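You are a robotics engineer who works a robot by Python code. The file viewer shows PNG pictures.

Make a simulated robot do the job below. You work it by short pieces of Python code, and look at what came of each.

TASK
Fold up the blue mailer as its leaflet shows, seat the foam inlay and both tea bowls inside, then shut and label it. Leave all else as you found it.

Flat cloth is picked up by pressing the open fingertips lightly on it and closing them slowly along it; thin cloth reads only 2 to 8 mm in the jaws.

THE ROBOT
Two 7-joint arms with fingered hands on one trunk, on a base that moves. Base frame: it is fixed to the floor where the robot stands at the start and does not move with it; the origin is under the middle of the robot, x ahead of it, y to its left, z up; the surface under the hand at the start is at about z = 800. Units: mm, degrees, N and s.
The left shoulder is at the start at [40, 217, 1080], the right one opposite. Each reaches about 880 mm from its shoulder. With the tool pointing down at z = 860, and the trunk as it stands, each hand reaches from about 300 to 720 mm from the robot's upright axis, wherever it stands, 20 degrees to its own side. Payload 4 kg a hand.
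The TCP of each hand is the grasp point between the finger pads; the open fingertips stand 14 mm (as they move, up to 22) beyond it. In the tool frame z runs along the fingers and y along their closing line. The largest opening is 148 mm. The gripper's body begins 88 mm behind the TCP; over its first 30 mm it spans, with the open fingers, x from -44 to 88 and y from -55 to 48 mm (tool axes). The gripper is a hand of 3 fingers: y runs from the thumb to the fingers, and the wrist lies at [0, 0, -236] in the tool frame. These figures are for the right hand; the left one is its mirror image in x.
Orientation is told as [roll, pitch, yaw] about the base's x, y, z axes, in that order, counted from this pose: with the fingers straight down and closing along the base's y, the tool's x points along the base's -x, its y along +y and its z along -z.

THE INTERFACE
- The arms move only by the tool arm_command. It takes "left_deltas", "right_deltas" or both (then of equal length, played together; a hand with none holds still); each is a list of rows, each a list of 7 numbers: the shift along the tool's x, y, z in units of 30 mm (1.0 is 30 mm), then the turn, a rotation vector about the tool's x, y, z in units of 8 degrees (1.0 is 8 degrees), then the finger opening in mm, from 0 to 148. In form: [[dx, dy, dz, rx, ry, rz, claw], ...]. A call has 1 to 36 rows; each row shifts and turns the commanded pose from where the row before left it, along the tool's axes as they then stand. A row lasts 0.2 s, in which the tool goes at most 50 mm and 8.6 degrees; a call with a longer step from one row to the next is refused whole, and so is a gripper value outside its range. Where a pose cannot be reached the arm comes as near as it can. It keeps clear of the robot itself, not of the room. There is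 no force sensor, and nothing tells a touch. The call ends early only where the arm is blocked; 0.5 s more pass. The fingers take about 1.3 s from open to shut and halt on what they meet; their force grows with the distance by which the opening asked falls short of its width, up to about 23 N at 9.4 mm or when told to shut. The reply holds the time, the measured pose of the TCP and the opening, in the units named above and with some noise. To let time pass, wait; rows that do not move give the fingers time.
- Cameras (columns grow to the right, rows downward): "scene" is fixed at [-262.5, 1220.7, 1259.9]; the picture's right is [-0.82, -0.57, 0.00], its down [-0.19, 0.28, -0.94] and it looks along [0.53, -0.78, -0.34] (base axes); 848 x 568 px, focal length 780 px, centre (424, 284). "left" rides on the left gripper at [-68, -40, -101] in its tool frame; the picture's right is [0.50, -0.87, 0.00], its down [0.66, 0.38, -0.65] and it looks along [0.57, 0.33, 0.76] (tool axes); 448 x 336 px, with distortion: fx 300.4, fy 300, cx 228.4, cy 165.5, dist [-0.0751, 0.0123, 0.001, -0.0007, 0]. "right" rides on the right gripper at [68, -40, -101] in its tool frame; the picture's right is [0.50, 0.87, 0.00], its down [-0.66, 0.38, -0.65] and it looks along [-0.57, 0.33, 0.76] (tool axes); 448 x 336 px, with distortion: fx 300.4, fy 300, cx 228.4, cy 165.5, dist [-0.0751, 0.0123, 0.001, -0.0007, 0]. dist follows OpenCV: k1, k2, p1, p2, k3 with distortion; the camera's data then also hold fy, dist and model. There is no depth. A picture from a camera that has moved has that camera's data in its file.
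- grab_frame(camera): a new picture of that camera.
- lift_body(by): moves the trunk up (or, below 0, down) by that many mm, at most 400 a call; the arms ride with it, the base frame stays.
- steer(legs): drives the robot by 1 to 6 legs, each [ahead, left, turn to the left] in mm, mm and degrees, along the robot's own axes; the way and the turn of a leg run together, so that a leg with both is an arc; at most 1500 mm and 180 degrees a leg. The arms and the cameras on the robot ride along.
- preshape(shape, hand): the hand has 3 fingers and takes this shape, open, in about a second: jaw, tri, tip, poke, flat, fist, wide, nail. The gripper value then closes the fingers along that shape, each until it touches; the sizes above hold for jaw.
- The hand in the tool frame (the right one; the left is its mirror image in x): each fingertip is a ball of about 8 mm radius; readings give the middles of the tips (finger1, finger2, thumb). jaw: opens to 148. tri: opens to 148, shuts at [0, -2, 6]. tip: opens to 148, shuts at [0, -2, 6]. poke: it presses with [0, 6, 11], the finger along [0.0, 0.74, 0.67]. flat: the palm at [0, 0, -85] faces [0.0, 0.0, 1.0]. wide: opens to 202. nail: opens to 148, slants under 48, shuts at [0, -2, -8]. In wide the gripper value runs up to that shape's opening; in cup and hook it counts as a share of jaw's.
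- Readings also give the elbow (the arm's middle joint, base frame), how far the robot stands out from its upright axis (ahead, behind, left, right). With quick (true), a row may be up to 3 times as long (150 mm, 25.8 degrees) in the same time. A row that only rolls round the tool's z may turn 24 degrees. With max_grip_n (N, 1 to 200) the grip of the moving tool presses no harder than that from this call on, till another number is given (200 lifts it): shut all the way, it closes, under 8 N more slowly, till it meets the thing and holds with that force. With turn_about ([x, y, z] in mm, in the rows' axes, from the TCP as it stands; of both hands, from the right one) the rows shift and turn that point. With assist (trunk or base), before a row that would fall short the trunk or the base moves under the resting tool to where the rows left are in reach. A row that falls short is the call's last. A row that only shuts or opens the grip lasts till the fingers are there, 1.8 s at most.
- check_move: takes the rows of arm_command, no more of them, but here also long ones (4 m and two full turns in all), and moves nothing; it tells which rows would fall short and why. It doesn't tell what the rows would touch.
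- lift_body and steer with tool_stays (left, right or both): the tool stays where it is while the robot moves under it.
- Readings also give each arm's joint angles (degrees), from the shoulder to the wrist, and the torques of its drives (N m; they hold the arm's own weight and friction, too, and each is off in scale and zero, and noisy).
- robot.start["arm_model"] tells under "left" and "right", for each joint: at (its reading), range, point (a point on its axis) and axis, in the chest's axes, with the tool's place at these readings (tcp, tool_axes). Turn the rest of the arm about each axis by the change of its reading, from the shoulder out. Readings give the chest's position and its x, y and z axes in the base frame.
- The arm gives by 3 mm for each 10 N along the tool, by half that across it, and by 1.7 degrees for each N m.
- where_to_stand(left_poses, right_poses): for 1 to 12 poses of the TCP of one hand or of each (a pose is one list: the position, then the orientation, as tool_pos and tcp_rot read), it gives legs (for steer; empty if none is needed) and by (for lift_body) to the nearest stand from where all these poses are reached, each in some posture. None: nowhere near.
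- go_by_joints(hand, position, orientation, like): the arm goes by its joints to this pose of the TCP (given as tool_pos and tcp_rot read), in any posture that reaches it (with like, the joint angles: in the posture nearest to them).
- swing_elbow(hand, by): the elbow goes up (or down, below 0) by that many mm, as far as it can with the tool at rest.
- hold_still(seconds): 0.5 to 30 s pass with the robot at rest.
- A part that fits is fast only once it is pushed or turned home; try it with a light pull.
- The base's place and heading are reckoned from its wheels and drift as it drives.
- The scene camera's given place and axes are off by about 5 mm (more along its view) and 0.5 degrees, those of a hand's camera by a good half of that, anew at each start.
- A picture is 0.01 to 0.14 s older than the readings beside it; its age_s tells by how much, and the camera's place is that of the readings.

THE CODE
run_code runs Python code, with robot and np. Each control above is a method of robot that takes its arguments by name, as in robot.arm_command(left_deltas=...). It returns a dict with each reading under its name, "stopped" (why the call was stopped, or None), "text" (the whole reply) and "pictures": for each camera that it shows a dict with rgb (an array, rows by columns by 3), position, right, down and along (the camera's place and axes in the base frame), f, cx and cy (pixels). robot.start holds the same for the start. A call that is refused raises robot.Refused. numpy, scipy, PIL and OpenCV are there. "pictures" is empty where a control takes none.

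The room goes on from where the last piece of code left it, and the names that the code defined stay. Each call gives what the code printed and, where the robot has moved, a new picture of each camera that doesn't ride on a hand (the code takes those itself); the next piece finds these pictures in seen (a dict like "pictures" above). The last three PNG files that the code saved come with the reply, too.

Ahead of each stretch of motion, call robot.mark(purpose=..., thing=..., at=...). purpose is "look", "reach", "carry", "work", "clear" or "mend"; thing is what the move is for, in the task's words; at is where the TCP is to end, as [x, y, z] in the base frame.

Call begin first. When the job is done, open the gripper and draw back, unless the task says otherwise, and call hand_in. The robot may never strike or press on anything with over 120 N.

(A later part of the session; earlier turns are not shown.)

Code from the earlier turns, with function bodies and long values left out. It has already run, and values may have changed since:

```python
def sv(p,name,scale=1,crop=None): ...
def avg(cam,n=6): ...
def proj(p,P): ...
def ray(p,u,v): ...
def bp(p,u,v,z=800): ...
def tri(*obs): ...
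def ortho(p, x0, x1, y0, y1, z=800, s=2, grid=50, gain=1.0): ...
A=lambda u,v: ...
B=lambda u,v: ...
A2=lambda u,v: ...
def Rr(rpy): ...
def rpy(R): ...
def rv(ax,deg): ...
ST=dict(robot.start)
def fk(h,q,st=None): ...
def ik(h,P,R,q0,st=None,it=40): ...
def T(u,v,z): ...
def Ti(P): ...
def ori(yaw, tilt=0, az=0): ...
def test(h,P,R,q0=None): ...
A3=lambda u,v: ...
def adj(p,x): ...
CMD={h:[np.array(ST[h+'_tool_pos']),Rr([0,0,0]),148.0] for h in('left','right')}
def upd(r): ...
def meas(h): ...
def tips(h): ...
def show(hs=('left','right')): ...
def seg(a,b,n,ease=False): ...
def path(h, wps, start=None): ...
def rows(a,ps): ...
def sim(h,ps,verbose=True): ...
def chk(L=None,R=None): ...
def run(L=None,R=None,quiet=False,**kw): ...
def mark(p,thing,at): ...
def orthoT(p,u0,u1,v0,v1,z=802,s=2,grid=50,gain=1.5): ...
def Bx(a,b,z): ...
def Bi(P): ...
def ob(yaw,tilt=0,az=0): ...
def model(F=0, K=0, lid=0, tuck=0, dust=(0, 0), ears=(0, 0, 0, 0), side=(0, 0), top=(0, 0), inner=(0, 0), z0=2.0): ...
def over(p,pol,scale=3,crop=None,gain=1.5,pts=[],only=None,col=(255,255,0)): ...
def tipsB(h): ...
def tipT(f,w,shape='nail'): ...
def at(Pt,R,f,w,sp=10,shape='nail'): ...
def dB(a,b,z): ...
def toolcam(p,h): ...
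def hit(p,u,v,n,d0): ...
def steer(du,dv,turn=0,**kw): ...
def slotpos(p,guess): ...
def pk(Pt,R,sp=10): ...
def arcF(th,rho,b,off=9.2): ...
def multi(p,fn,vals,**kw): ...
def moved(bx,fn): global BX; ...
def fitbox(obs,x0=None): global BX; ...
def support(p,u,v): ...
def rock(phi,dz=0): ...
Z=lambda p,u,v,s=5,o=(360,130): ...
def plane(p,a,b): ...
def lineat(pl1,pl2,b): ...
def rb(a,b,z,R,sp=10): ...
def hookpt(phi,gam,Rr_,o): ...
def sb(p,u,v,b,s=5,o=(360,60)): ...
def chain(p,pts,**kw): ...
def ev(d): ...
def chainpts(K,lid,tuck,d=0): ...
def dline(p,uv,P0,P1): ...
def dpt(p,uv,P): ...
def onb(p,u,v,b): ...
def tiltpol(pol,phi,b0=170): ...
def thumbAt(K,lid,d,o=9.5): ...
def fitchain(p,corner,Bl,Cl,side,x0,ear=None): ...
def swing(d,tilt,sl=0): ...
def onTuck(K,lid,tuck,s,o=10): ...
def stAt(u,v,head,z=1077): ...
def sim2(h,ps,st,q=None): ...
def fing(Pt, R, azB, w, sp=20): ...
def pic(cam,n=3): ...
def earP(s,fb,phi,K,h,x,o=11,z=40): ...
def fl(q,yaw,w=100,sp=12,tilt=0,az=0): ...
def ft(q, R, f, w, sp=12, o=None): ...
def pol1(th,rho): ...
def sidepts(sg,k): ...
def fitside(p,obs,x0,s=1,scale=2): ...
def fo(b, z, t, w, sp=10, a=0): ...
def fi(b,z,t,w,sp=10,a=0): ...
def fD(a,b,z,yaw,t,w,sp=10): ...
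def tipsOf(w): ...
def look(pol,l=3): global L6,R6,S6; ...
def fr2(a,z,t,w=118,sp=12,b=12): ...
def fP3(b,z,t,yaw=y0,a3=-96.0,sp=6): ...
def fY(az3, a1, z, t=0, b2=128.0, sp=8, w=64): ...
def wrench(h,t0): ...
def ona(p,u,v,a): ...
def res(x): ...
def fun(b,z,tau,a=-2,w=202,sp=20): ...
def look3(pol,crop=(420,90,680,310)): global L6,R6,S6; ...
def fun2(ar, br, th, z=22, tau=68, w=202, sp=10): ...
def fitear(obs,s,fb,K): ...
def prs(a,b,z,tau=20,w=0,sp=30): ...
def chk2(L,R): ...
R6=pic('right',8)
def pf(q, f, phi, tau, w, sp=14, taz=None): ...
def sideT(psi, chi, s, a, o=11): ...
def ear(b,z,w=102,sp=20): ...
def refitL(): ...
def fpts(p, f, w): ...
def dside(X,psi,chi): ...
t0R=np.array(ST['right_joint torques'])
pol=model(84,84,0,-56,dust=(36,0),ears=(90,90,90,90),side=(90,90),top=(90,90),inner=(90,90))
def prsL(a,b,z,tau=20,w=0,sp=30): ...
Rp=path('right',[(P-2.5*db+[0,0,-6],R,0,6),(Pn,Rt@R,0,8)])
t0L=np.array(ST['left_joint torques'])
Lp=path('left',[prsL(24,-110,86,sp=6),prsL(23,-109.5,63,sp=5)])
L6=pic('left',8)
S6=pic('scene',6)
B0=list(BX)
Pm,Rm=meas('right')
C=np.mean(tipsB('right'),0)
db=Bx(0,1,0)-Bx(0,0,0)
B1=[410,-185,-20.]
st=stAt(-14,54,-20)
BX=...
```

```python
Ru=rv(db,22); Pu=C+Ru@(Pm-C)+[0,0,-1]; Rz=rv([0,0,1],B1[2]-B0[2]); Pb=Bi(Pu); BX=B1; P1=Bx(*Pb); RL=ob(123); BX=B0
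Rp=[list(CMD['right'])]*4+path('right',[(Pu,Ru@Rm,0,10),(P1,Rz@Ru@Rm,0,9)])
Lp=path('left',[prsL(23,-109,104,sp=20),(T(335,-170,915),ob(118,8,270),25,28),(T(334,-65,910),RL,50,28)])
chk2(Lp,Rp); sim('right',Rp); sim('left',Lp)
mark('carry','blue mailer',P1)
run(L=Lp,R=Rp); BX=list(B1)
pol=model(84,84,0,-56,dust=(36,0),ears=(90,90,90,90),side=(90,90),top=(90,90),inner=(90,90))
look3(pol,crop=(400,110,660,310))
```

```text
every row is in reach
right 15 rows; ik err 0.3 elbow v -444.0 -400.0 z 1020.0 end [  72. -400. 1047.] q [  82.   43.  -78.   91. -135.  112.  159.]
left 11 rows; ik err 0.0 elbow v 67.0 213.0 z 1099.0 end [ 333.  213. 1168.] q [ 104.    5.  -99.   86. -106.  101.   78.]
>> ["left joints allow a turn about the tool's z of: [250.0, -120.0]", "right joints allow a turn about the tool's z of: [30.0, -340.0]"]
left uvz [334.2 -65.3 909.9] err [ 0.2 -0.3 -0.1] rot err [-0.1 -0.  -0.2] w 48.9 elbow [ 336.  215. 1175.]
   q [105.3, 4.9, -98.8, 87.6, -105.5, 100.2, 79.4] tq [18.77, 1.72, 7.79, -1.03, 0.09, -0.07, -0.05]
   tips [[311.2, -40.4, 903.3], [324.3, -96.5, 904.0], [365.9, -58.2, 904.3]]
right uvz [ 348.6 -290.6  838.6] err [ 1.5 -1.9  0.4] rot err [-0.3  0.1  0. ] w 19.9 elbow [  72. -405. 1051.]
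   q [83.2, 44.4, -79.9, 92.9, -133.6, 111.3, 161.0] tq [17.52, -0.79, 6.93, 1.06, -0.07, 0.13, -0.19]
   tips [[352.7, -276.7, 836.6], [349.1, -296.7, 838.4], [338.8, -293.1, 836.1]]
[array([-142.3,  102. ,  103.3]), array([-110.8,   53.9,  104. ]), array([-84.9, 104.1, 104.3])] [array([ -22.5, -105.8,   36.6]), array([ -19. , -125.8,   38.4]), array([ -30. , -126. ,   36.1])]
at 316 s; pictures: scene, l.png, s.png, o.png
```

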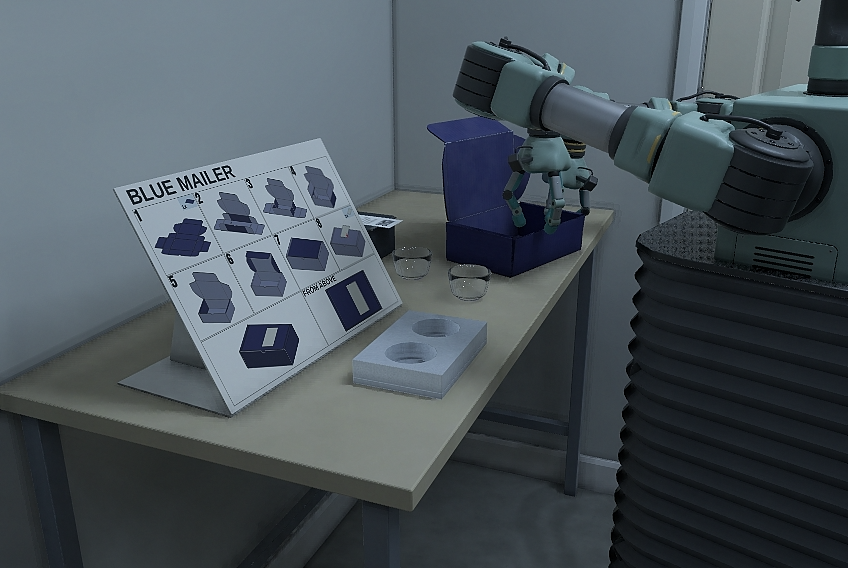

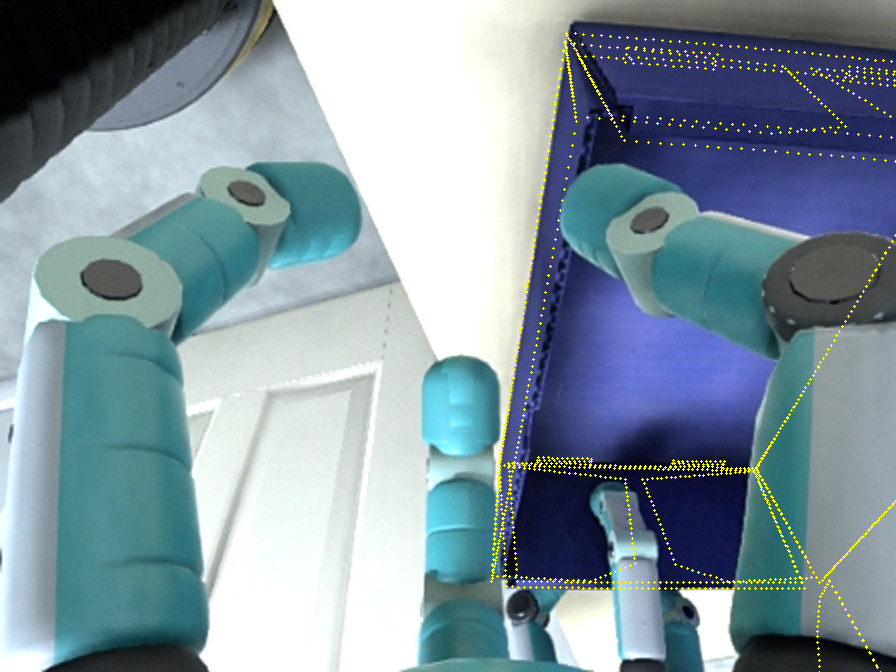

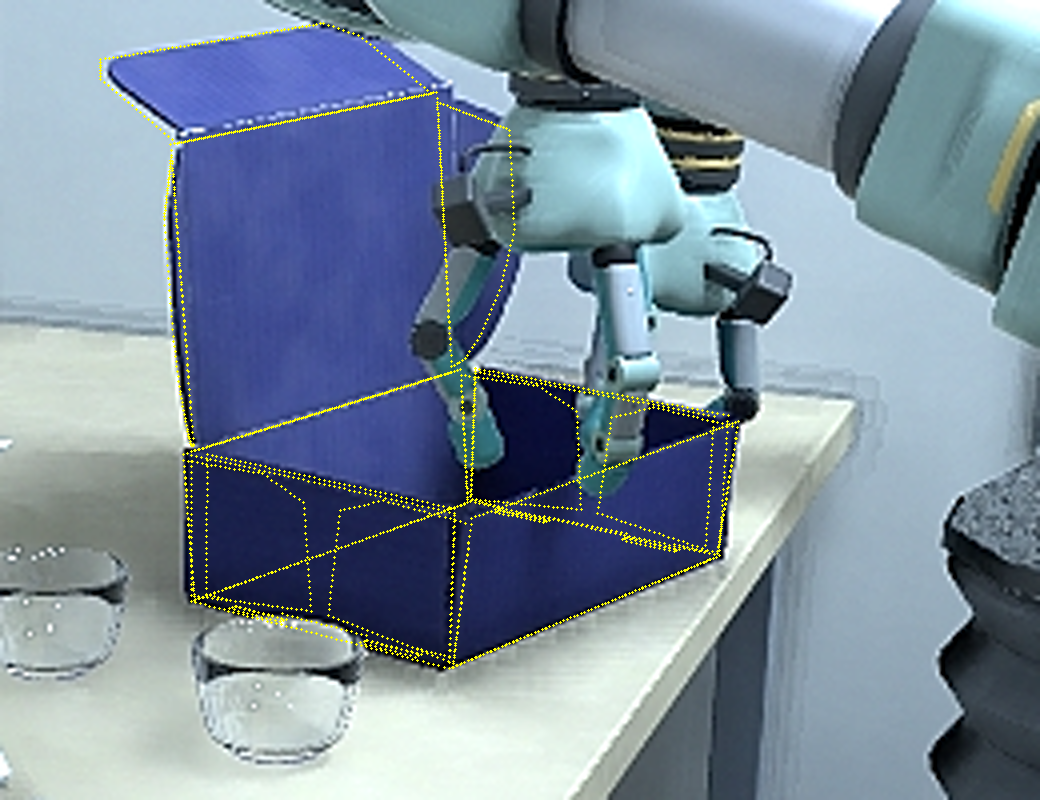

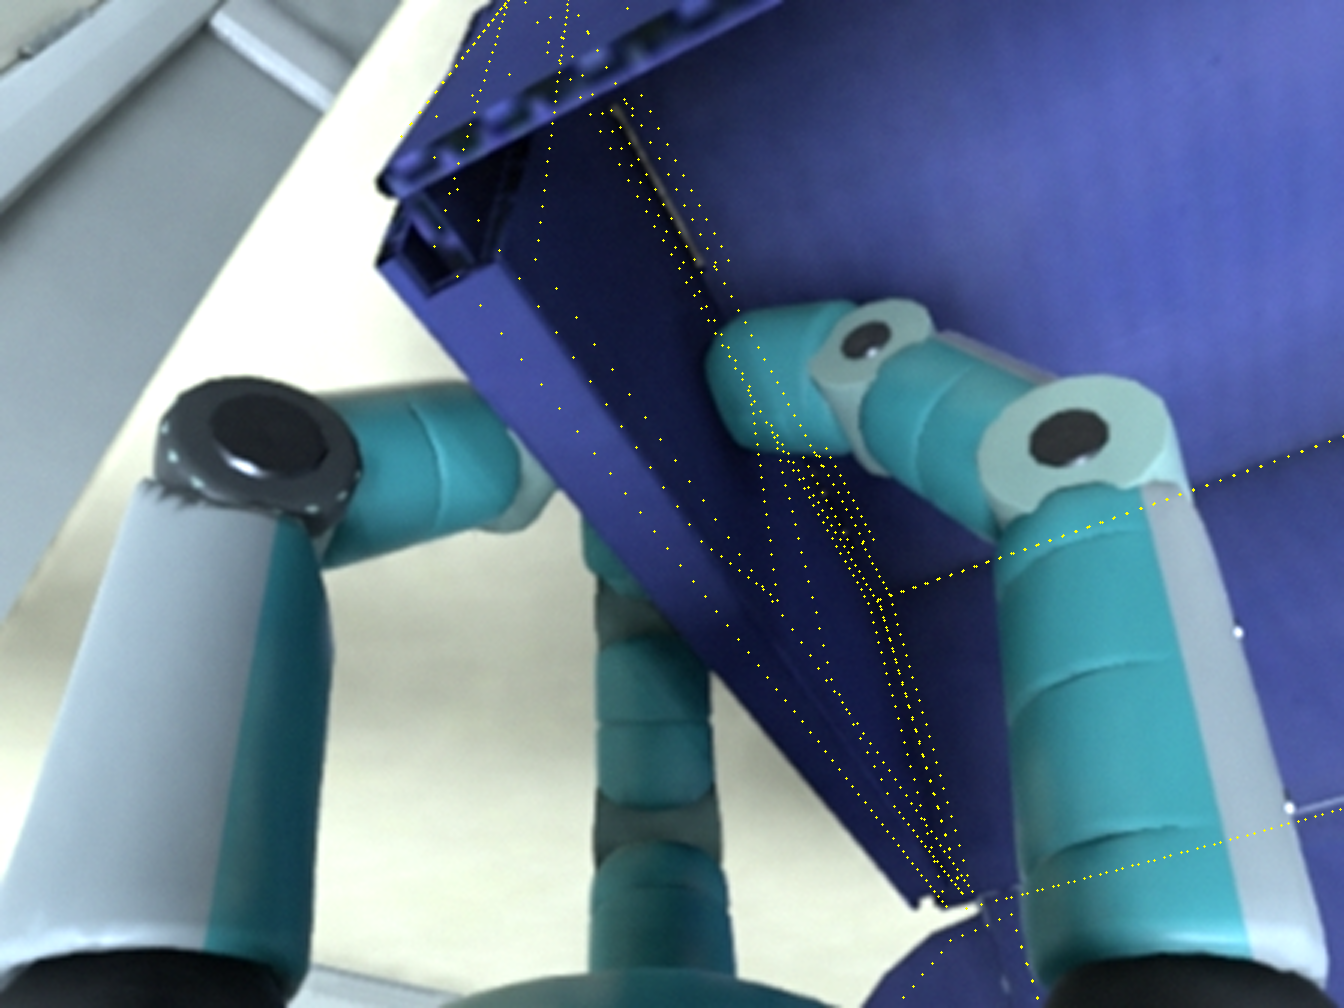

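```python
from scipy.spatial import cKDTree
from matplotlib.path import Path as MP
```

```text
Traceback (most recent call last):
  File "code153", line 2, in <module>
    from matplotlib.path import Path as MP
ModuleNotFoundError: No module named 'matplotlib'
at 316 s; pictures: none, as the robot has not moved
```

```python
from scipy.spatial import cKDTree
def samp(g,d=4):
    g=np.asarray(g,float); c=g.mean(0); out=[]
    for A,B in zip(g,np.roll(g,-1,0)):
        n=int(max(np.linalg.norm(A-B),1)/d)+1; m=int(max(np.linalg.norm(A-c),np.linalg.norm(B-c))/d)+1
        for t in np.linspace(0,1,m+1)[1:]:
            k=max(2,int(n*t)+1); out.append(c+t*(A+np.linspace(0,1,k)[:,None]*(B-A)-c))
    return np.vstack(out+[c[None]])
def boxm(K=84,lid=0,tuck=-56,dust=(36,0),F=84):
    return model(F,K,lid,tuck,dust=dust,ears=(90,90,90,90),side=(90,90),top=(90,90),inner=(90,90))
def handS(h,p):
    # spheres (box frame) : name -> (centres, radii)
    P,R,w=p[:3]; r=8+w/2; S={}
    rk=np.interp(w,[0,60,100,148,202],[48,57,61,62,72]); zk=np.interp(w,[0,60,100,148,202],[-38,-39,-40,-42,-51]); zt=np.interp(w,[148,175,202],[6,-1,-12])
    for f in (30,150,270):
        u=np.array([np.cos(np.radians(f)),np.sin(np.radians(f)),0]); z=np.array([0,0,1.]); K=[r*u+zt*z,rk*u+zk*z,35*u-90*z]
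        X=np.array([K[i]+(K[i+1]-K[i])*t for i in(0,1) for t in np.linspace(0,1,8)]); S[f]=(Bi(P+X@R.T),np.full(len(X),10.5))
    S['body']=(Bi(P+np.array([[0,0,-122],[0,0,-150],[0,0,-175],[0,0,-200],[0,0,-236]])@R.T),np.array([46,38,35,40,60.]))
    s=1 if h=='right' else -1
    S['cam']=(Bi(P+np.array([[s*74,-43,-110]])@R.T),np.array([20.]))
    return S
def clr(S,pol,keys=None,parts=None):
    out={}
    for k,g in pol.items():
        if k.startswith(('slot','ear')) or (keys and not k.startswith(keys)): continue
        t=cKDTree(samp(g)); 
        out[k]=min((round(float((t.query(C)[0]-r-1.25).min())),n) for n,(C,r) in [(str(n),v) for n,v in S.items()] if parts is None or n in parts)
    return out
def hh(A,B):
    return min((round(float((np.linalg.norm(a[0][:,None]-b[0][None],axis=2)-a[1][:,None]-b[1][None]).min())),str(i),str(j)) for i,a in A.items() for j,b in B.items())
def holdL(a,b,z,tau,az,w,sp=20,f=270):
    # left hand leaning; finger f raised toward az, the two others' midpoint at (a,b,z)
    R=ob(az-{30:150,150:30,270:270}[f],tau,az); m=sum(tipT(g,w,'jaw') for g in (30,150,270) if g!=f)/2
    return (Bx(a,b,z)-R@m,R,float(w),sp)
def tuckT(K,lam,th,d,o,b):
    Hl=np.array([76.5+72*np.cos(np.radians(K)),1.2+72*np.sin(np.radians(K))]); dv=lambda g:np.array([-np.cos(np.radians(g)),np.sin(np.radians(g))])
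    g=lam-th; q=Hl+146*dv(lam)+d*dv(g)+o*dv(g+90); return np.array([q[0],b,q[1]])
Rend=pf(tuckT(90,75,82,54,11,-65),150,0,0,66)
pe=boxm(90,15,82,(36,45)); print(tuckT(90,75,82,54,11,-65))
for a,b,tau,az,w,f in[(20,20,35,0,84,270),(20,25,40,340,70,270),(15,20,40,325,70,270),(20,20,40,315,70,30),(20,25,45,330,70,270),(10,10,40,300,70,30),(25,15,42,320,70,270)]:
    W=holdL(a,b,12,tau,az,w,f=f); S=handS('left',W); c=clr(S,pe); c.pop('base')
    print((a,b,tau,az,w,f),sorted(c.items(),key=lambda x:x[1])[:4],hh(S,handS('right',Rend)))
```

```text
[-16.22563555 -65.         218.56223376]
(20, 20, 35, 0, 84, 270) [('back', (-10, '270')), ('lid', (-8, '270')), ('tuck', (9, 'body')), ('dust0', (23, 'cam'))] (-22, 'body', '30')
(20, 25, 40, 340, 70, 270) [('back', (-2, '270')), ('lid', (5, '270')), ('dust0', (9, 'cam')), ('in0', (14, '150'))] (33, 'body', '30')
(15, 20, 40, 325, 70, 270) [('lid', (-1, 'cam')), ('dust0', (2, 'cam')), ('back', (9, '270')), ('tuck', (10, 'body'))] (56, 'body', '30')
(20, 20, 40, 315, 70, 30) [('in0', (-18, 'cam')), ('out0', (-13, 'cam')), ('front', (-6, 'cam')), ('tuck', (-2, 'body'))] (73, 'body', '30')
(20, 25, 45, 330, 70, 270) [('dust0', (4, 'cam')), ('back', (5, '270')), ('in0', (11, '150')), ('lid', (11, '270'))] (66, 'body', '30')
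(10, 10, 40, 300, 70, 30) [('out0', (-20, 'cam')), ('in0', (-14, 'cam')), ('tuck', (-9, 'body')), ('front', (10, 'cam'))] (86, 'body', '30')
(25, 15, 42, 320, 70, 270) [('lid', (-13, 'cam')), ('dust0', (-4, 'cam')), ('tuck', (1, 'body')), ('back', (3, '270'))] (65, 'body', '30')
at 316 s; pictures: none, as the robot has not moved
```

```python
fitbox([(L6,573/2,22/2,(-76.5,117.5,0)),(S6,400+447/4,110+672/4,(-76.5,117.5,0)),(S6,400+190/4,110+602/4,(76.5,117.5,0)),(S6,400+722/4,110+557/4,(-76.5,-117.5,0)),(R6,603/3,103/3,(-55,-109,2.5)),(R6,700/3,268/3,(-24,-109,2.5)),(L6,514/2,586/2,(-76.5,-117,75.5))])
db=Bx(0,1,0)-Bx(0,0,0); da=Bx(1,0,0)-Bx(0,0,0)
P,R,_=CMD['right']
mark('clear','blue mailer: right double wall',P+[0,0,60])
run(R=path('right',[(P+[0,0,3],R,40,6)]))
R6=pic('right'); sv(over(R6,{},scale=3,gain=2.2),'o.png'); print([Bi(t).round(1) for t in tipsB('right')])
```

```text
fit [ 410.5 -187.6  -20.6] res [ 0.1  3.3 -0.5 -0.1 -0.2  0.3 -0.   0.4  3.3  0.4  2.1  0.3 -3.7  2. ]
>> ["right joints allow a turn about the tool's z of: [30.0, -340.0]"]
right uvz [ 347.6 -290.4  841.3] err [ 0.5 -1.7  0.1] rot err [-0.3  0.1 -0.2] w 38.9 elbow [  72. -405. 1053.]
   q [83.6, 44.6, -80.0, 93.1, -133.5, 111.8, 160.9] tq [18.64, 0.43, 7.78, 1.25, 0.12, 0.38, -0.3]
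   tips [[356.1, -263.3, 835.4], [366.1, -310.8, 836.9], [320.8, -296.7, 833.1]]
[array([-24.2, -90. ,  35.4]), array([   1.8, -130.9,   36.9]), array([ -45.5, -133.7,   33.1])]
at 317 s; pictures: scene, o.png
```

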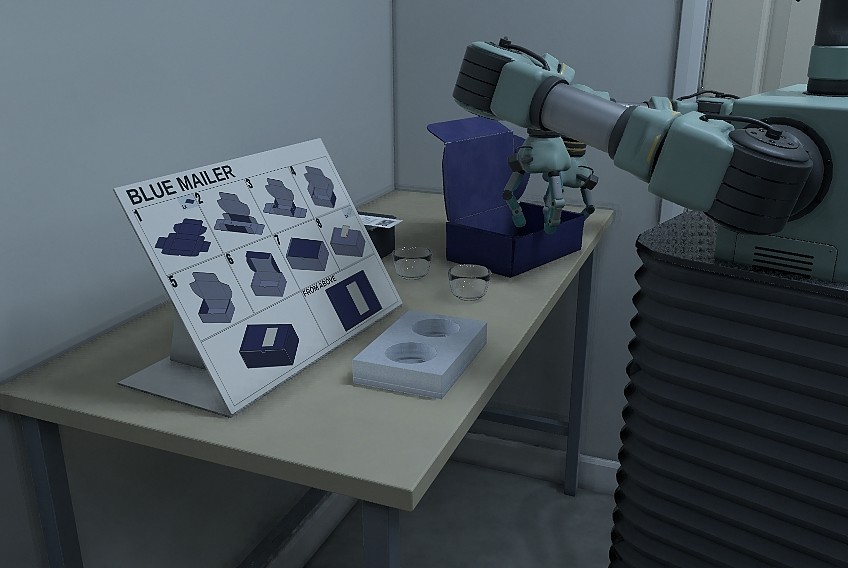

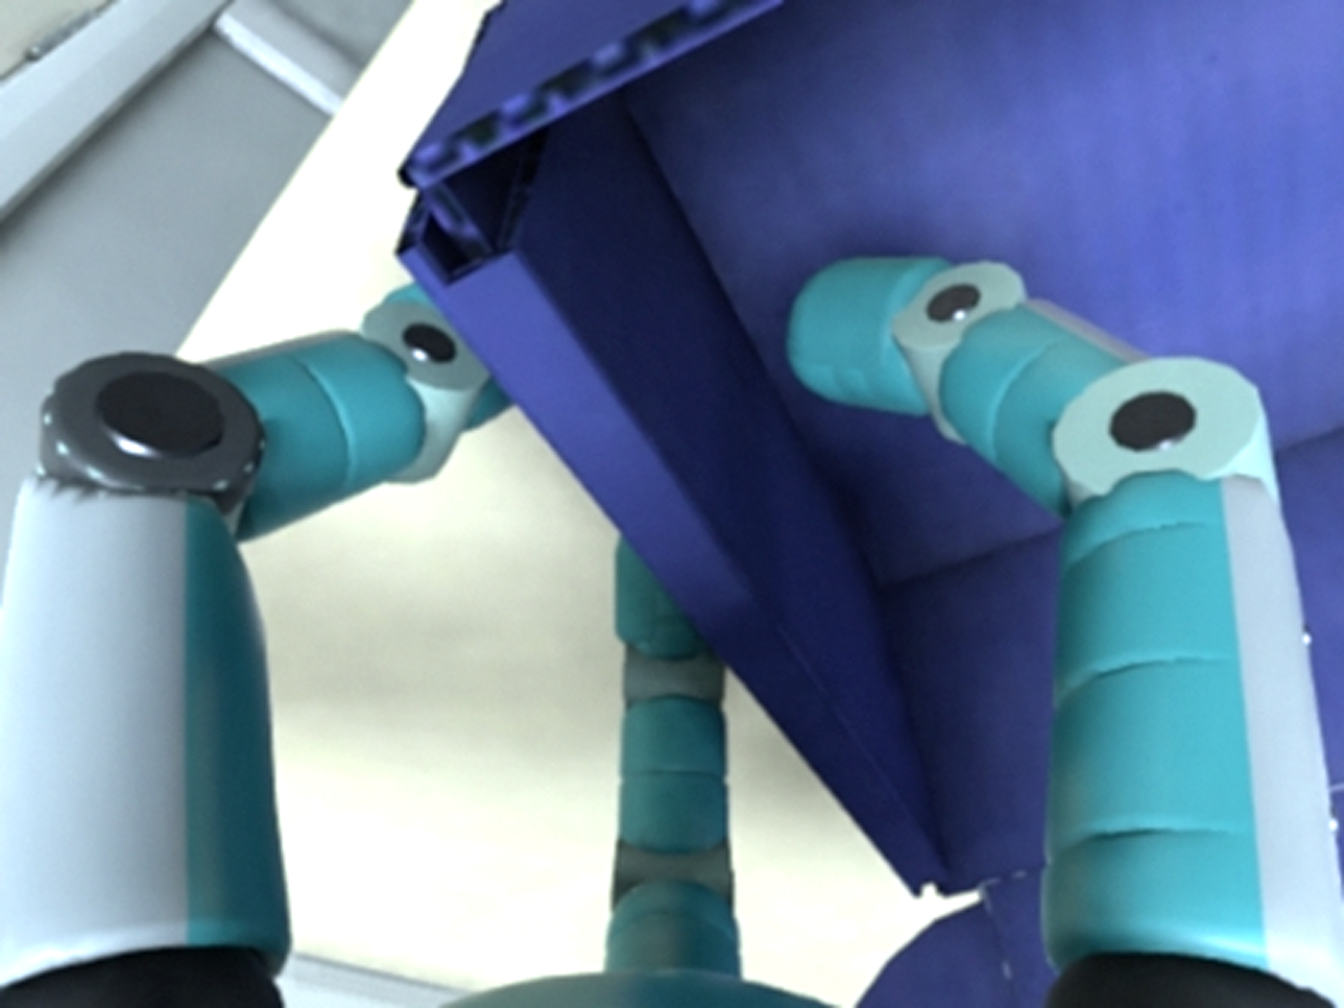

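```python
P,R,_=CMD['right']
Rp=path('right',[(P+[0,0,66],R,44,24),(Bx(-10,-203,132),ob(-35),90,30)])
chk(R=Rp)
mark('clear','blue mailer: right double wall',Rp[-1][0])
run(R=Rp,quiet=True)
mark('reach','blue mailer: right dust flap',Bx(88,-258,132))
steer(-14+105.3,54-120.2,-3.1); show()
pol=boxm()
look3(pol,crop=(400,110,660,310))
```

```text
right 7 rows; ik err 0.0 elbow v -415.0 -405.0 z 1064.0 end [  56. -415. 1126.] q [ 100.   47.  -91.   78. -126.  121.  119.]
   every row is in reach
>> ["right joints allow a turn about the tool's z of: [70.0, -290.0]"]
base [-17.4  56.5   0. ] -6.8 None
left uvz [ 409.5 -156.4  910.9] err [-2.4 -5.8  0.9] rot err [ 0.  -0.1 -0.4] w 49.1 elbow [ 429.  123. 1172.]
   q [105.3, 4.9, -98.8, 87.8, -105.5, 100.2, 79.5] tq [19.31, 1.97, 7.39, -1.38, 0.21, -0.12, -0.16]
   tips [[387.9, -130.3, 904.4], [398.0, -187.0, 905.0], [441.6, -151.0, 905.4]]
right uvz [ 389.5 -464.1  934.2] err [-2.4 -5.   2.2] rot err [-0.1  0.  -0.4] w 89.9 elbow [ 111. -487. 1131.]
   q [100.5, 47.4, -90.4, 79.0, -126.8, 122.0, 118.9] tq [17.27, -2.47, 7.61, 0.34, 0.1, 0.16, -0.44]
   tips [[387.5, -411.3, 928.4], [435.2, -489.8, 927.5], [343.8, -490.6, 928.4]]
[array([-41.3,  45.7, 104.4]), array([-11.9,  -3.8, 105. ]), array([ 16.2,  45.2, 105.4])] [array([  57.4, -217.5,  128.4]), array([ 129.6, -274.1,  127.5]), array([  44.4, -307.1,  128.4])]
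at 321 s; pictures: scene, l.png, s.png, o.png
```

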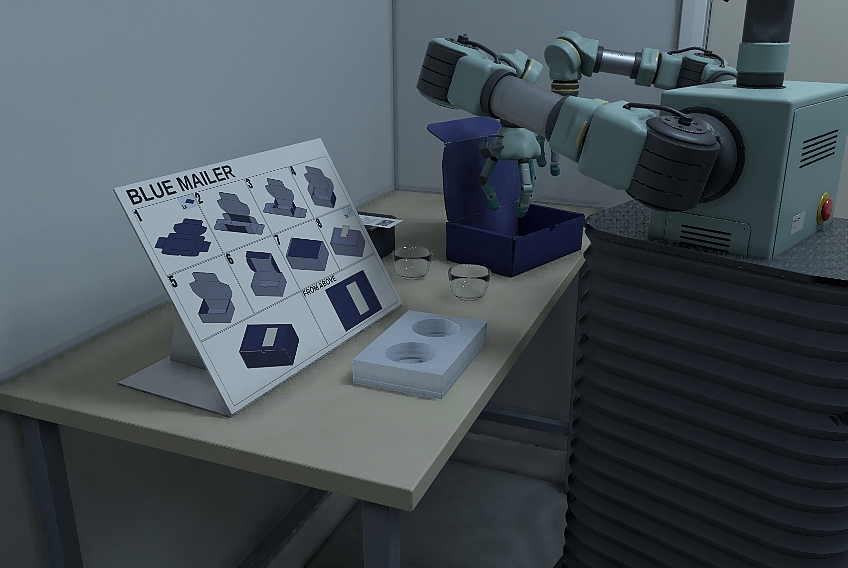

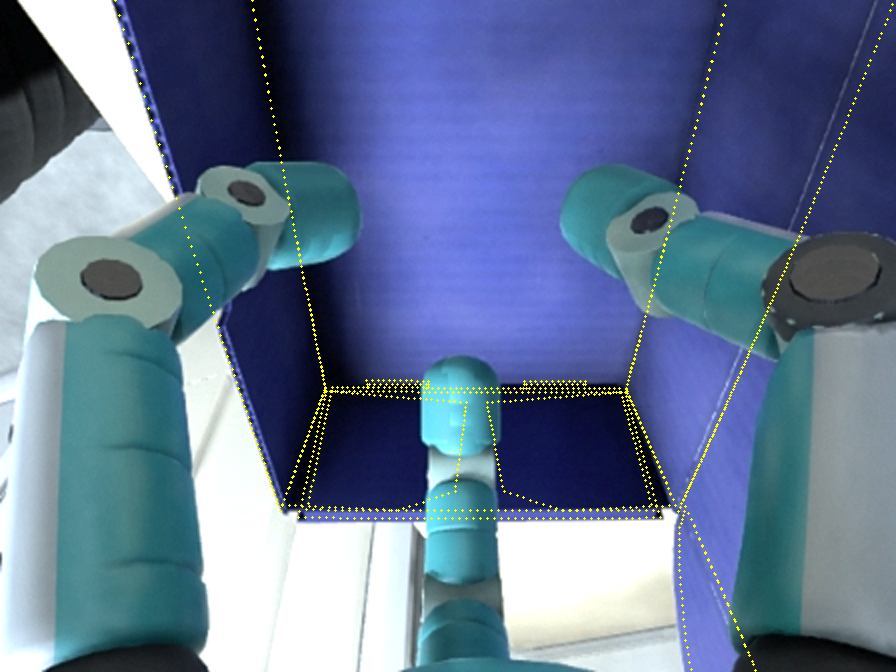

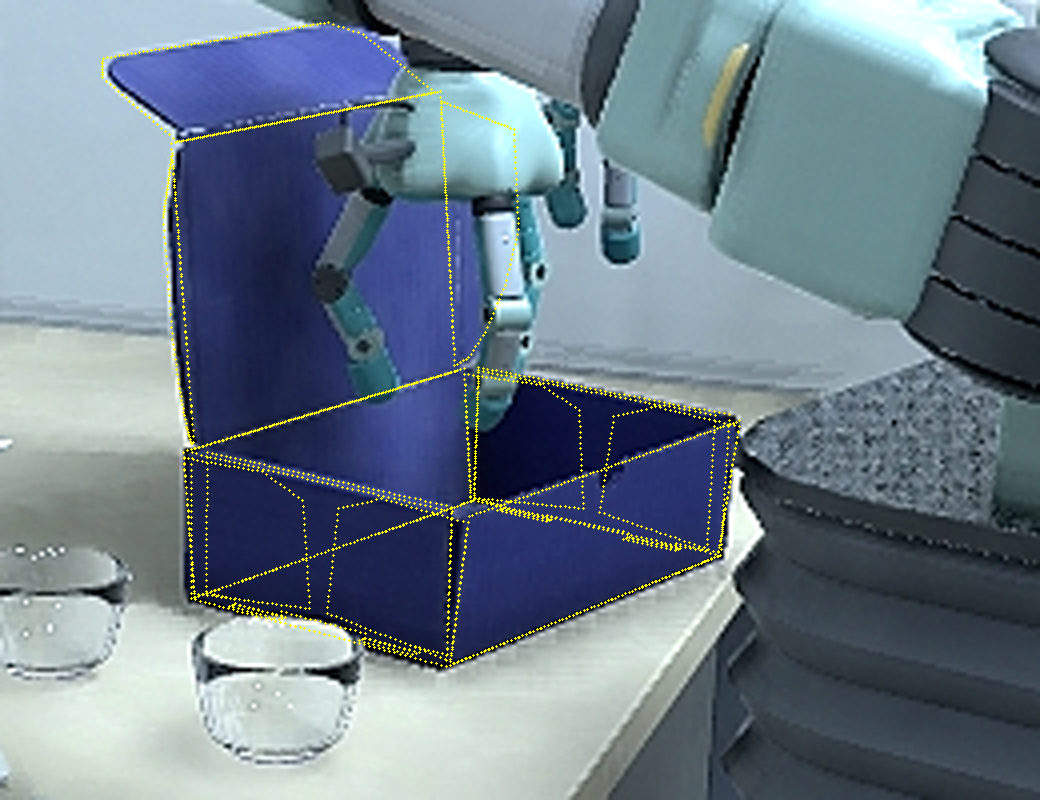

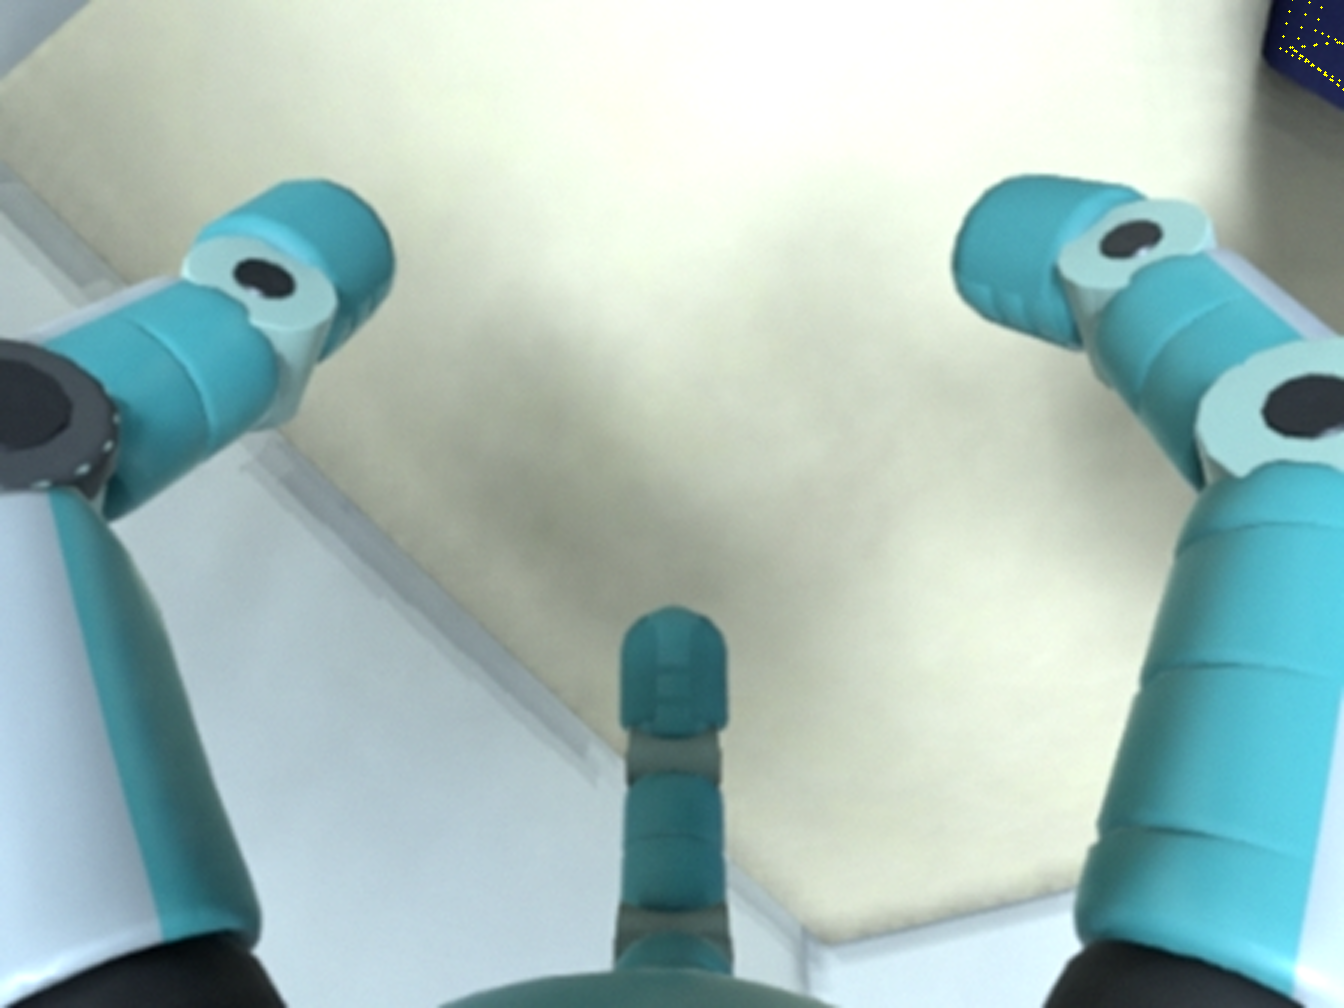

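```python
for h in CMD: CMD[h]=[*meas(h),CMD[h][2]]
BX[0]-=0.5; BX[1]+=0.5
best=[]
for a in (8,14,20):
  for b in (22,30):
    for tau in (40,45):
      for az in (330,338):
        W=holdL(a,b,12,tau,az,70); S=handS('left',W); c=clr(S,pe,keys=('front','back','lid','tuck','dust0','in0')); m=min(c.items(),key=lambda x:x[1])
        best.append((m[1][0],a,b,tau,az,m,hh(S,handS('right',Rend))))
for x in sorted(best,reverse=True)[:4]: print(x)
def flapT(ah,phi,d,z,s=-1,o=11):
    c,sn=ev(phi); return np.array([ah+o*c-d*sn,s*(105.5+d*c+o*sn),z])
fw=[pf((112,-186,120),30,125,0,148,24),pf((106,-151,118),30,128,0,148,14)]+[pf(flapT(ah,ph,44,117),30,az,0,148,10) for ah,ph,az in((78,12,128),(73,30,126),(73,52,122),(77,72,118),(82,88,115))]
Rp=path('right',fw); sim('right',Rp); chk(R=Rp)
for W,(K,lid,ph) in zip(fw,[(84,0,0),(84,0,0),(90,0,12),(90,5,30),(90,5,52),(89,0,72),(86,0,88)]):
    print(clr(handS('right',W),boxm(K,lid,-56,(36,ph)),keys=('lid','tuck','dust1','out1')))
```

```text
(11, 8, 22, 40, 338, ('back', (11, '270')), (36, 'body', '30'))
(10, 8, 22, 40, 330, ('dust0', (10, 'cam')), (50, 'body', '30'))
(9, 8, 30, 40, 338, ('in0', (9, '150')), (43, 'body', '30'))
(8, 14, 22, 45, 330, ('front', (8, 'body')), (64, 'body', '30'))
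right 20 rows; ik err 0.3 elbow v -477.0 -421.0 z 1119.0 end [ 145. -470. 1119.] q [  97.   41.  -88.   83. -127.  121.  127.]
right 20 rows; ik err 0.3 elbow v -477.0 -421.0 z 1119.0 end [ 145. -470. 1119.] q [  97.   41.  -88.   83. -127.  121.  127.]
   every row is in reach
{'lid': (72, '30'), 'tuck': (104, '30'), 'dust1': (21, '30'), 'out1': (79, '30')}
{'lid': (37, '30'), 'tuck': (68, 'body'), 'dust1': (6, '30'), 'out1': (51, '30')}
{'lid': (34, '30'), 'tuck': (68, 'body'), 'dust1': (1, '30'), 'out1': (43, '30')}
{'lid': (34, '30'), 'tuck': (68, 'body'), 'dust1': (0, '30'), 'out1': (42, '30')}
{'lid': (33, '30'), 'tuck': (63, '30'), 'dust1': (0, '30'), 'out1': (37, '30')}
{'lid': (35, '30'), 'tuck': (56, 'body'), 'dust1': (-1, '30'), 'out1': (32, '30')}
{'lid': (36, '30'), 'tuck': (49, 'body'), 'dust1': (-1, '30'), 'out1': (30, '30')}
at 321 s; pictures: scene
```

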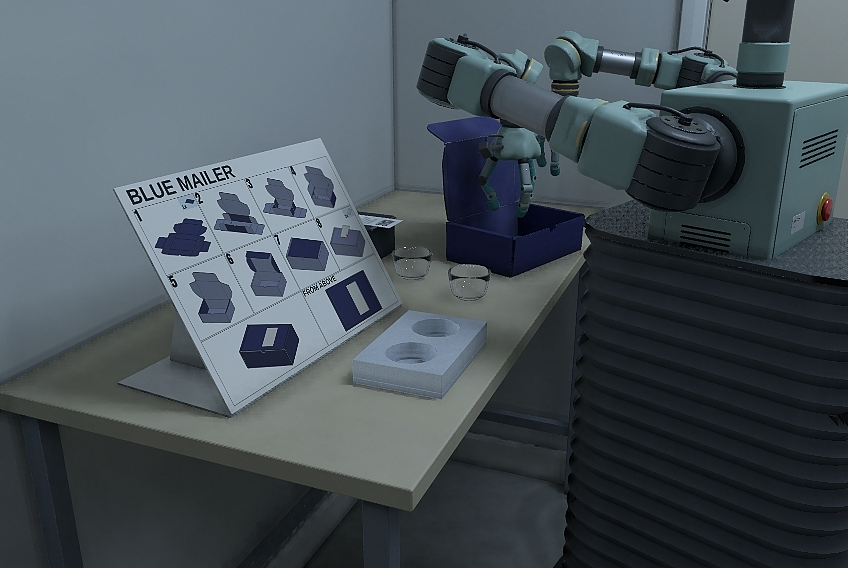

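```python
Lp=path('left',[holdL(6,22,50,34,335,70,20),holdL(9,22,18,40,335,70,14)])
print([min(clr(handS('left',p),pol,keys=('front','back','lid','dust0','in0')).items(),key=lambda x:x[1]) for p in Lp])
Rp1=path('right',fw[:2]); chk2(Lp,Rp1)
mark('reach','blue mailer: floor and right dust flap',Rp1[-1][0])
run(L=Lp,R=Rp1,quiet=True); t0L=np.array(ST['left_joint torques'])
Lp=path('left',[holdL(8,22.5,-1,40,335,70,7)])
Rp=[list(CMD['right'])]*2+path('right',fw[2:])
mark('work','blue mailer: right dust flap',Rp[-1][0])
run(L=Lp,R=Rp); print(wrench('left',t0L))
pol=boxm(86,0,-56,(36,88))
look3(pol,crop=(400,100,660,300))
```

```text
[('lid', (40, '270')), ('lid', (37, '270')), ('lid', (35, '270')), ('lid', (33, '270')), ('lid', (31, '270')), ('lid', (26, '270')), ('lid', (24, '270')), ('in0', (22, '150')), ('in0', (19, '150')), ('in0', (17, '150')), ('in0', (16, '150')), ('in0', (16, '150'))]
every row is in reach
>> ["left joints allow a turn about the tool's z of: [300.0, -110.0]", "right joints allow a turn about the tool's z of: [80.0, -270.0]"]
>> ["left joints allow a turn about the tool's z of: [300.0, -110.0]", "right joints allow a turn about the tool's z of: [60.0, -300.0]"]
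left uvz [ 434.9 -180.1  831.7] err [ 0.7 -2.2 14.3] rot err [-0.6 -0.3 -0.4] w 69.3 elbow [ 446.  156. 1128.]
   q [99.1, 10.2, -114.9, 116.8, -158.9, 76.0, 77.8] tq [4.52, -1.77, -1.87, 2.28, 3.13, 0.1, 0.08]
   tips [[453.1, -146.4, 814.4], [399.7, -197.6, 813.1], [460.2, -206.5, 854.7]]
right uvz [ 410.4 -392.7  923.2] err [-0.2  0.2  0.2] rot err [-0.1 -0.1  0. ] w 146.1 elbow [ 143. -470. 1124.]
   q [97.3, 41.9, -87.9, 84.6, -126.6, 120.4, 127.5] tq [17.86, -3.82, 8.33, 1.02, 0.69, 0.3, -0.33]
   tips [[401.8, -310.4, 918.2], [483.8, -428.5, 917.3], [342.1, -438.7, 917.4]]
(array([ 3.4,  4.2, 28.2]), array([-0.36,  0.66, -0.57]))
[array([26.1, 53.3, 14.4]), array([ -5.9, -13.5,  13.1]), array([53.8, -0.5, 54.7])] [array([  35.8, -118.3,  118.2]), array([ 154.1, -199.9,  117.3]), array([  25.1, -259.4,  117.4])]
at 328 s; pictures: scene, l.png, s.png, o.png
```

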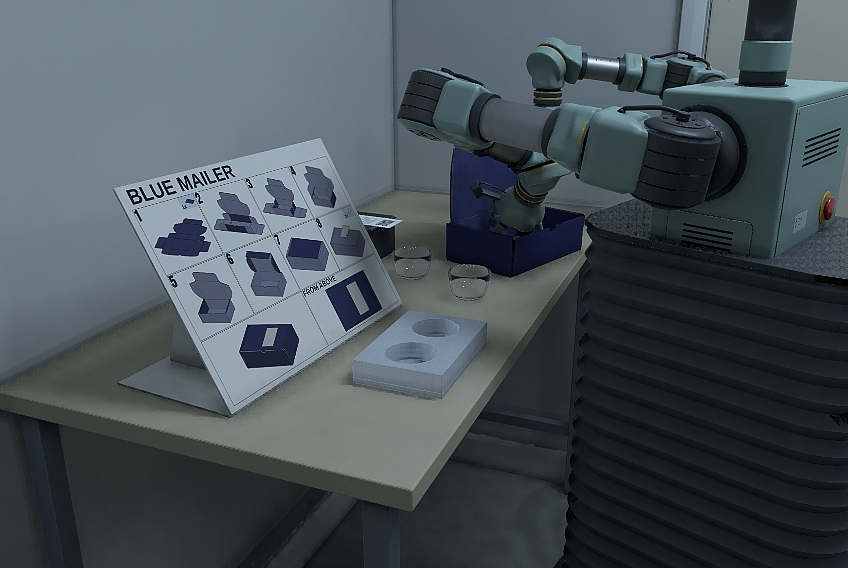

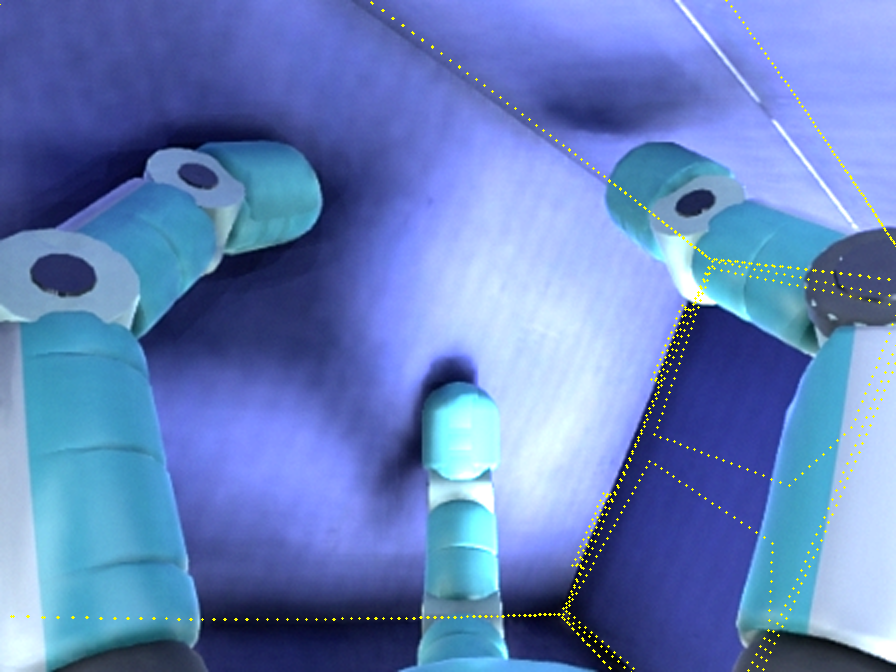

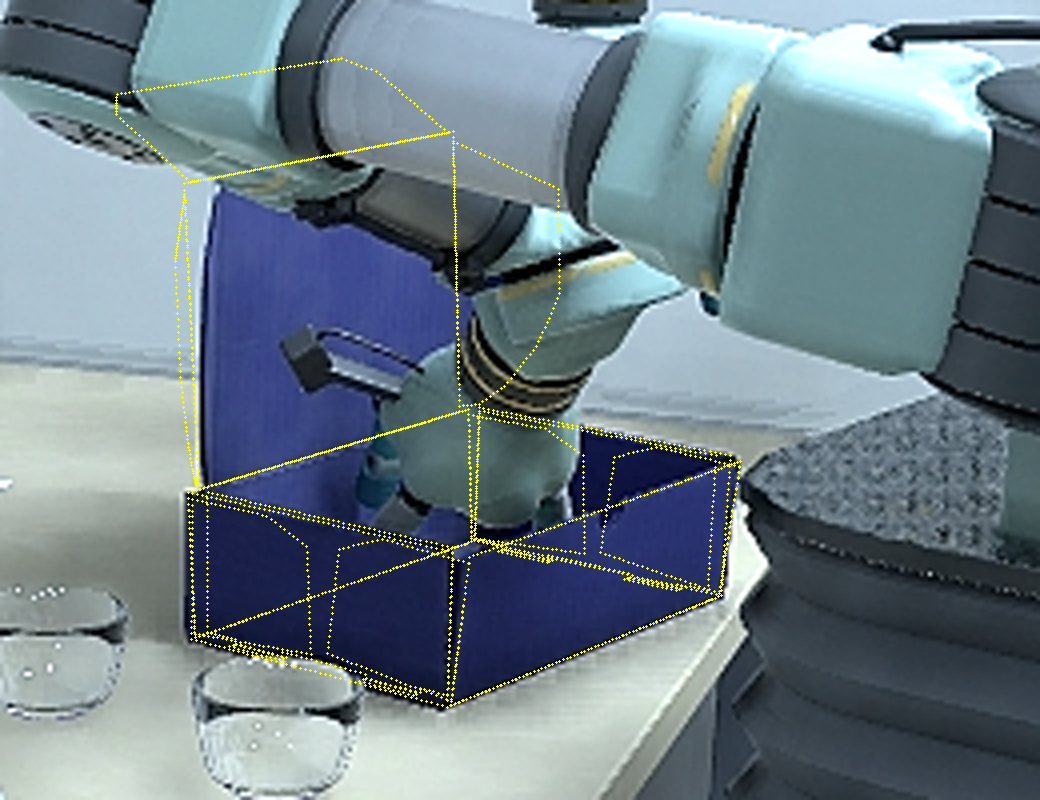

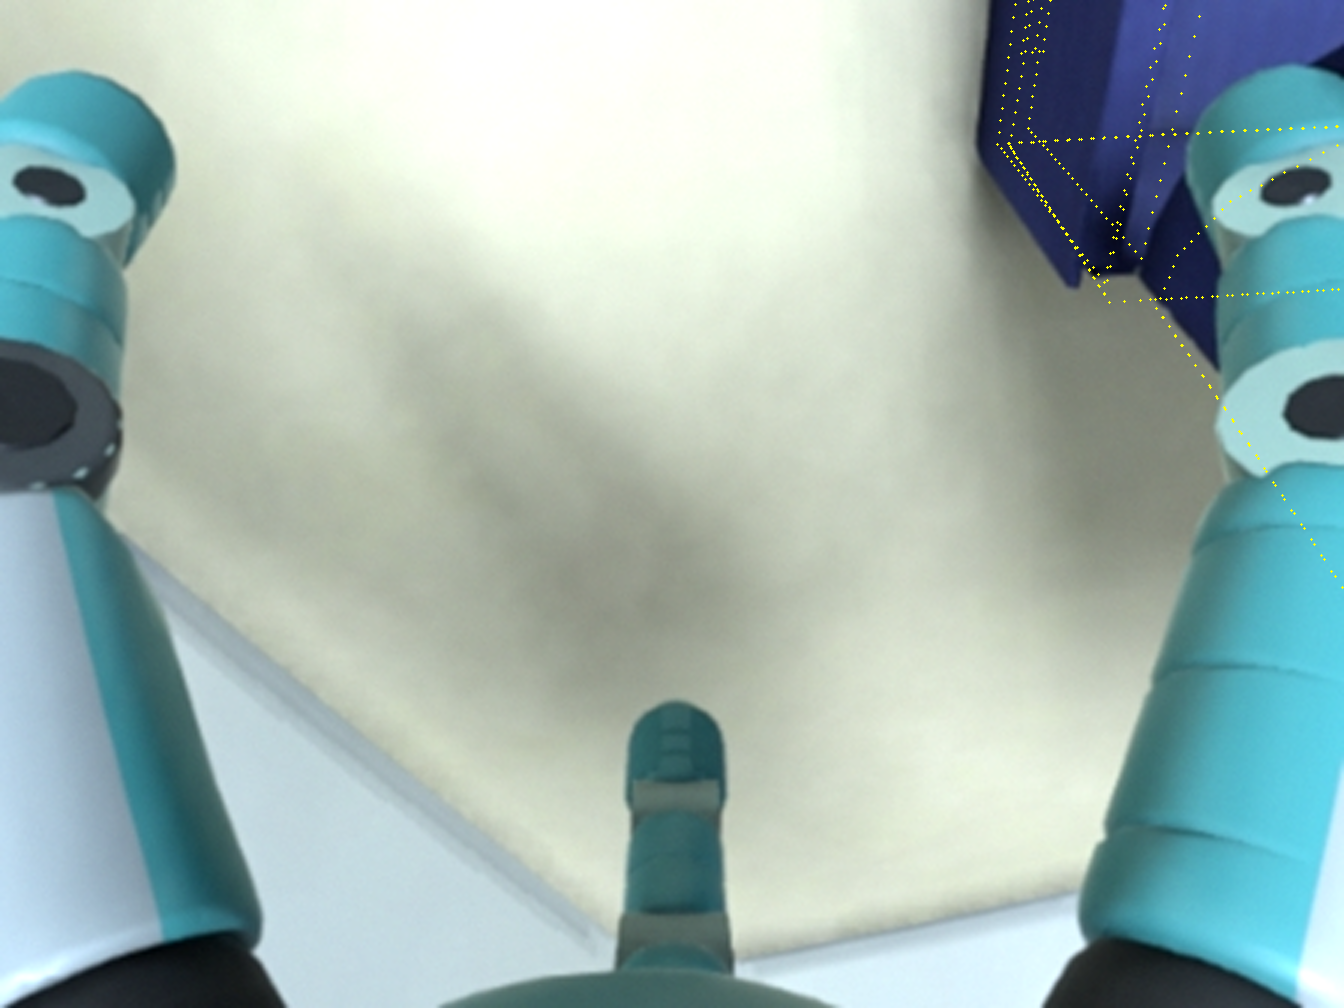

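```python
wp=[pf((45,-168,128),30,116,0,148,20),pf((70,-185,230),30,118,0,100,32),pf((150,-120,290),150,0,0,70,32),pf((168,-67,282),150,0,0,68,24)]
Rp=path('right',wp); chk(R=Rp)
pol=boxm(87,2,-56,(36,47))
print([min(clr(handS('right',p),pol,keys=('lid','tuck','dust1')).items(),key=lambda x:x[1]) for p in Rp])
mark('reach','blue mailer: tuck flap',Rp[-1][0])
run(R=Rp)
look3(pol,crop=(400,100,660,300))
```

```text
right 15 rows; ik err 0.0 elbow v -479.0 -318.0 z 1124.0 end [ 241. -318. 1234.] q [ 115.   11.  -97.   41. -123.  136.  101.]
   every row is in reach
[('dust1', (-10, '30')), ('dust1', (-3, '30')), ('dust1', (12, '30')), ('dust1', (17, '30')), ('dust1', (24, '30')), ('dust1', (32, '30')), ('dust1', (49, '30')), ('dust1', (43, '30')), ('lid', (40, '30')), ('tuck', (35, '30')), ('tuck', (37, '30')), ('tuck', (36, '150')), ('tuck', (26, '150')), ('tuck', (24, '150')), ('tuck', (26, '150'))]
>> ["right joints allow a turn about the tool's z of: [90.0, -270.0]"]
right uvz [ 504.9 -292.2 1087.6] err [ 0.6  2.  -0.4] rot err [-0.1 -0.1  0. ] w 67.3 elbow [ 237. -321. 1238.]
   q [115.6, 12.4, -97.4, 44.0, -122.0, 135.5, 102.5] tq [20.15, -0.67, 5.06, -0.56, 0.15, 0.17, -0.31]
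   tips [[498.6, -250.8, 1081.8], [544.1, -306.6, 1081.7], [472.8, -318.4, 1080.9]]
[array([27.6, 54. , 14.9]), array([ -5.8, -11.7,  14.1]), array([55.2,  0.3, 55.4])] [array([105.4, -28.4, 281.8]), array([167.6, -64.6, 281.7]), array([ 105.1, -100.8,  280.9])]
at 332 s; pictures: scene, l.png, s.png, o.png
```

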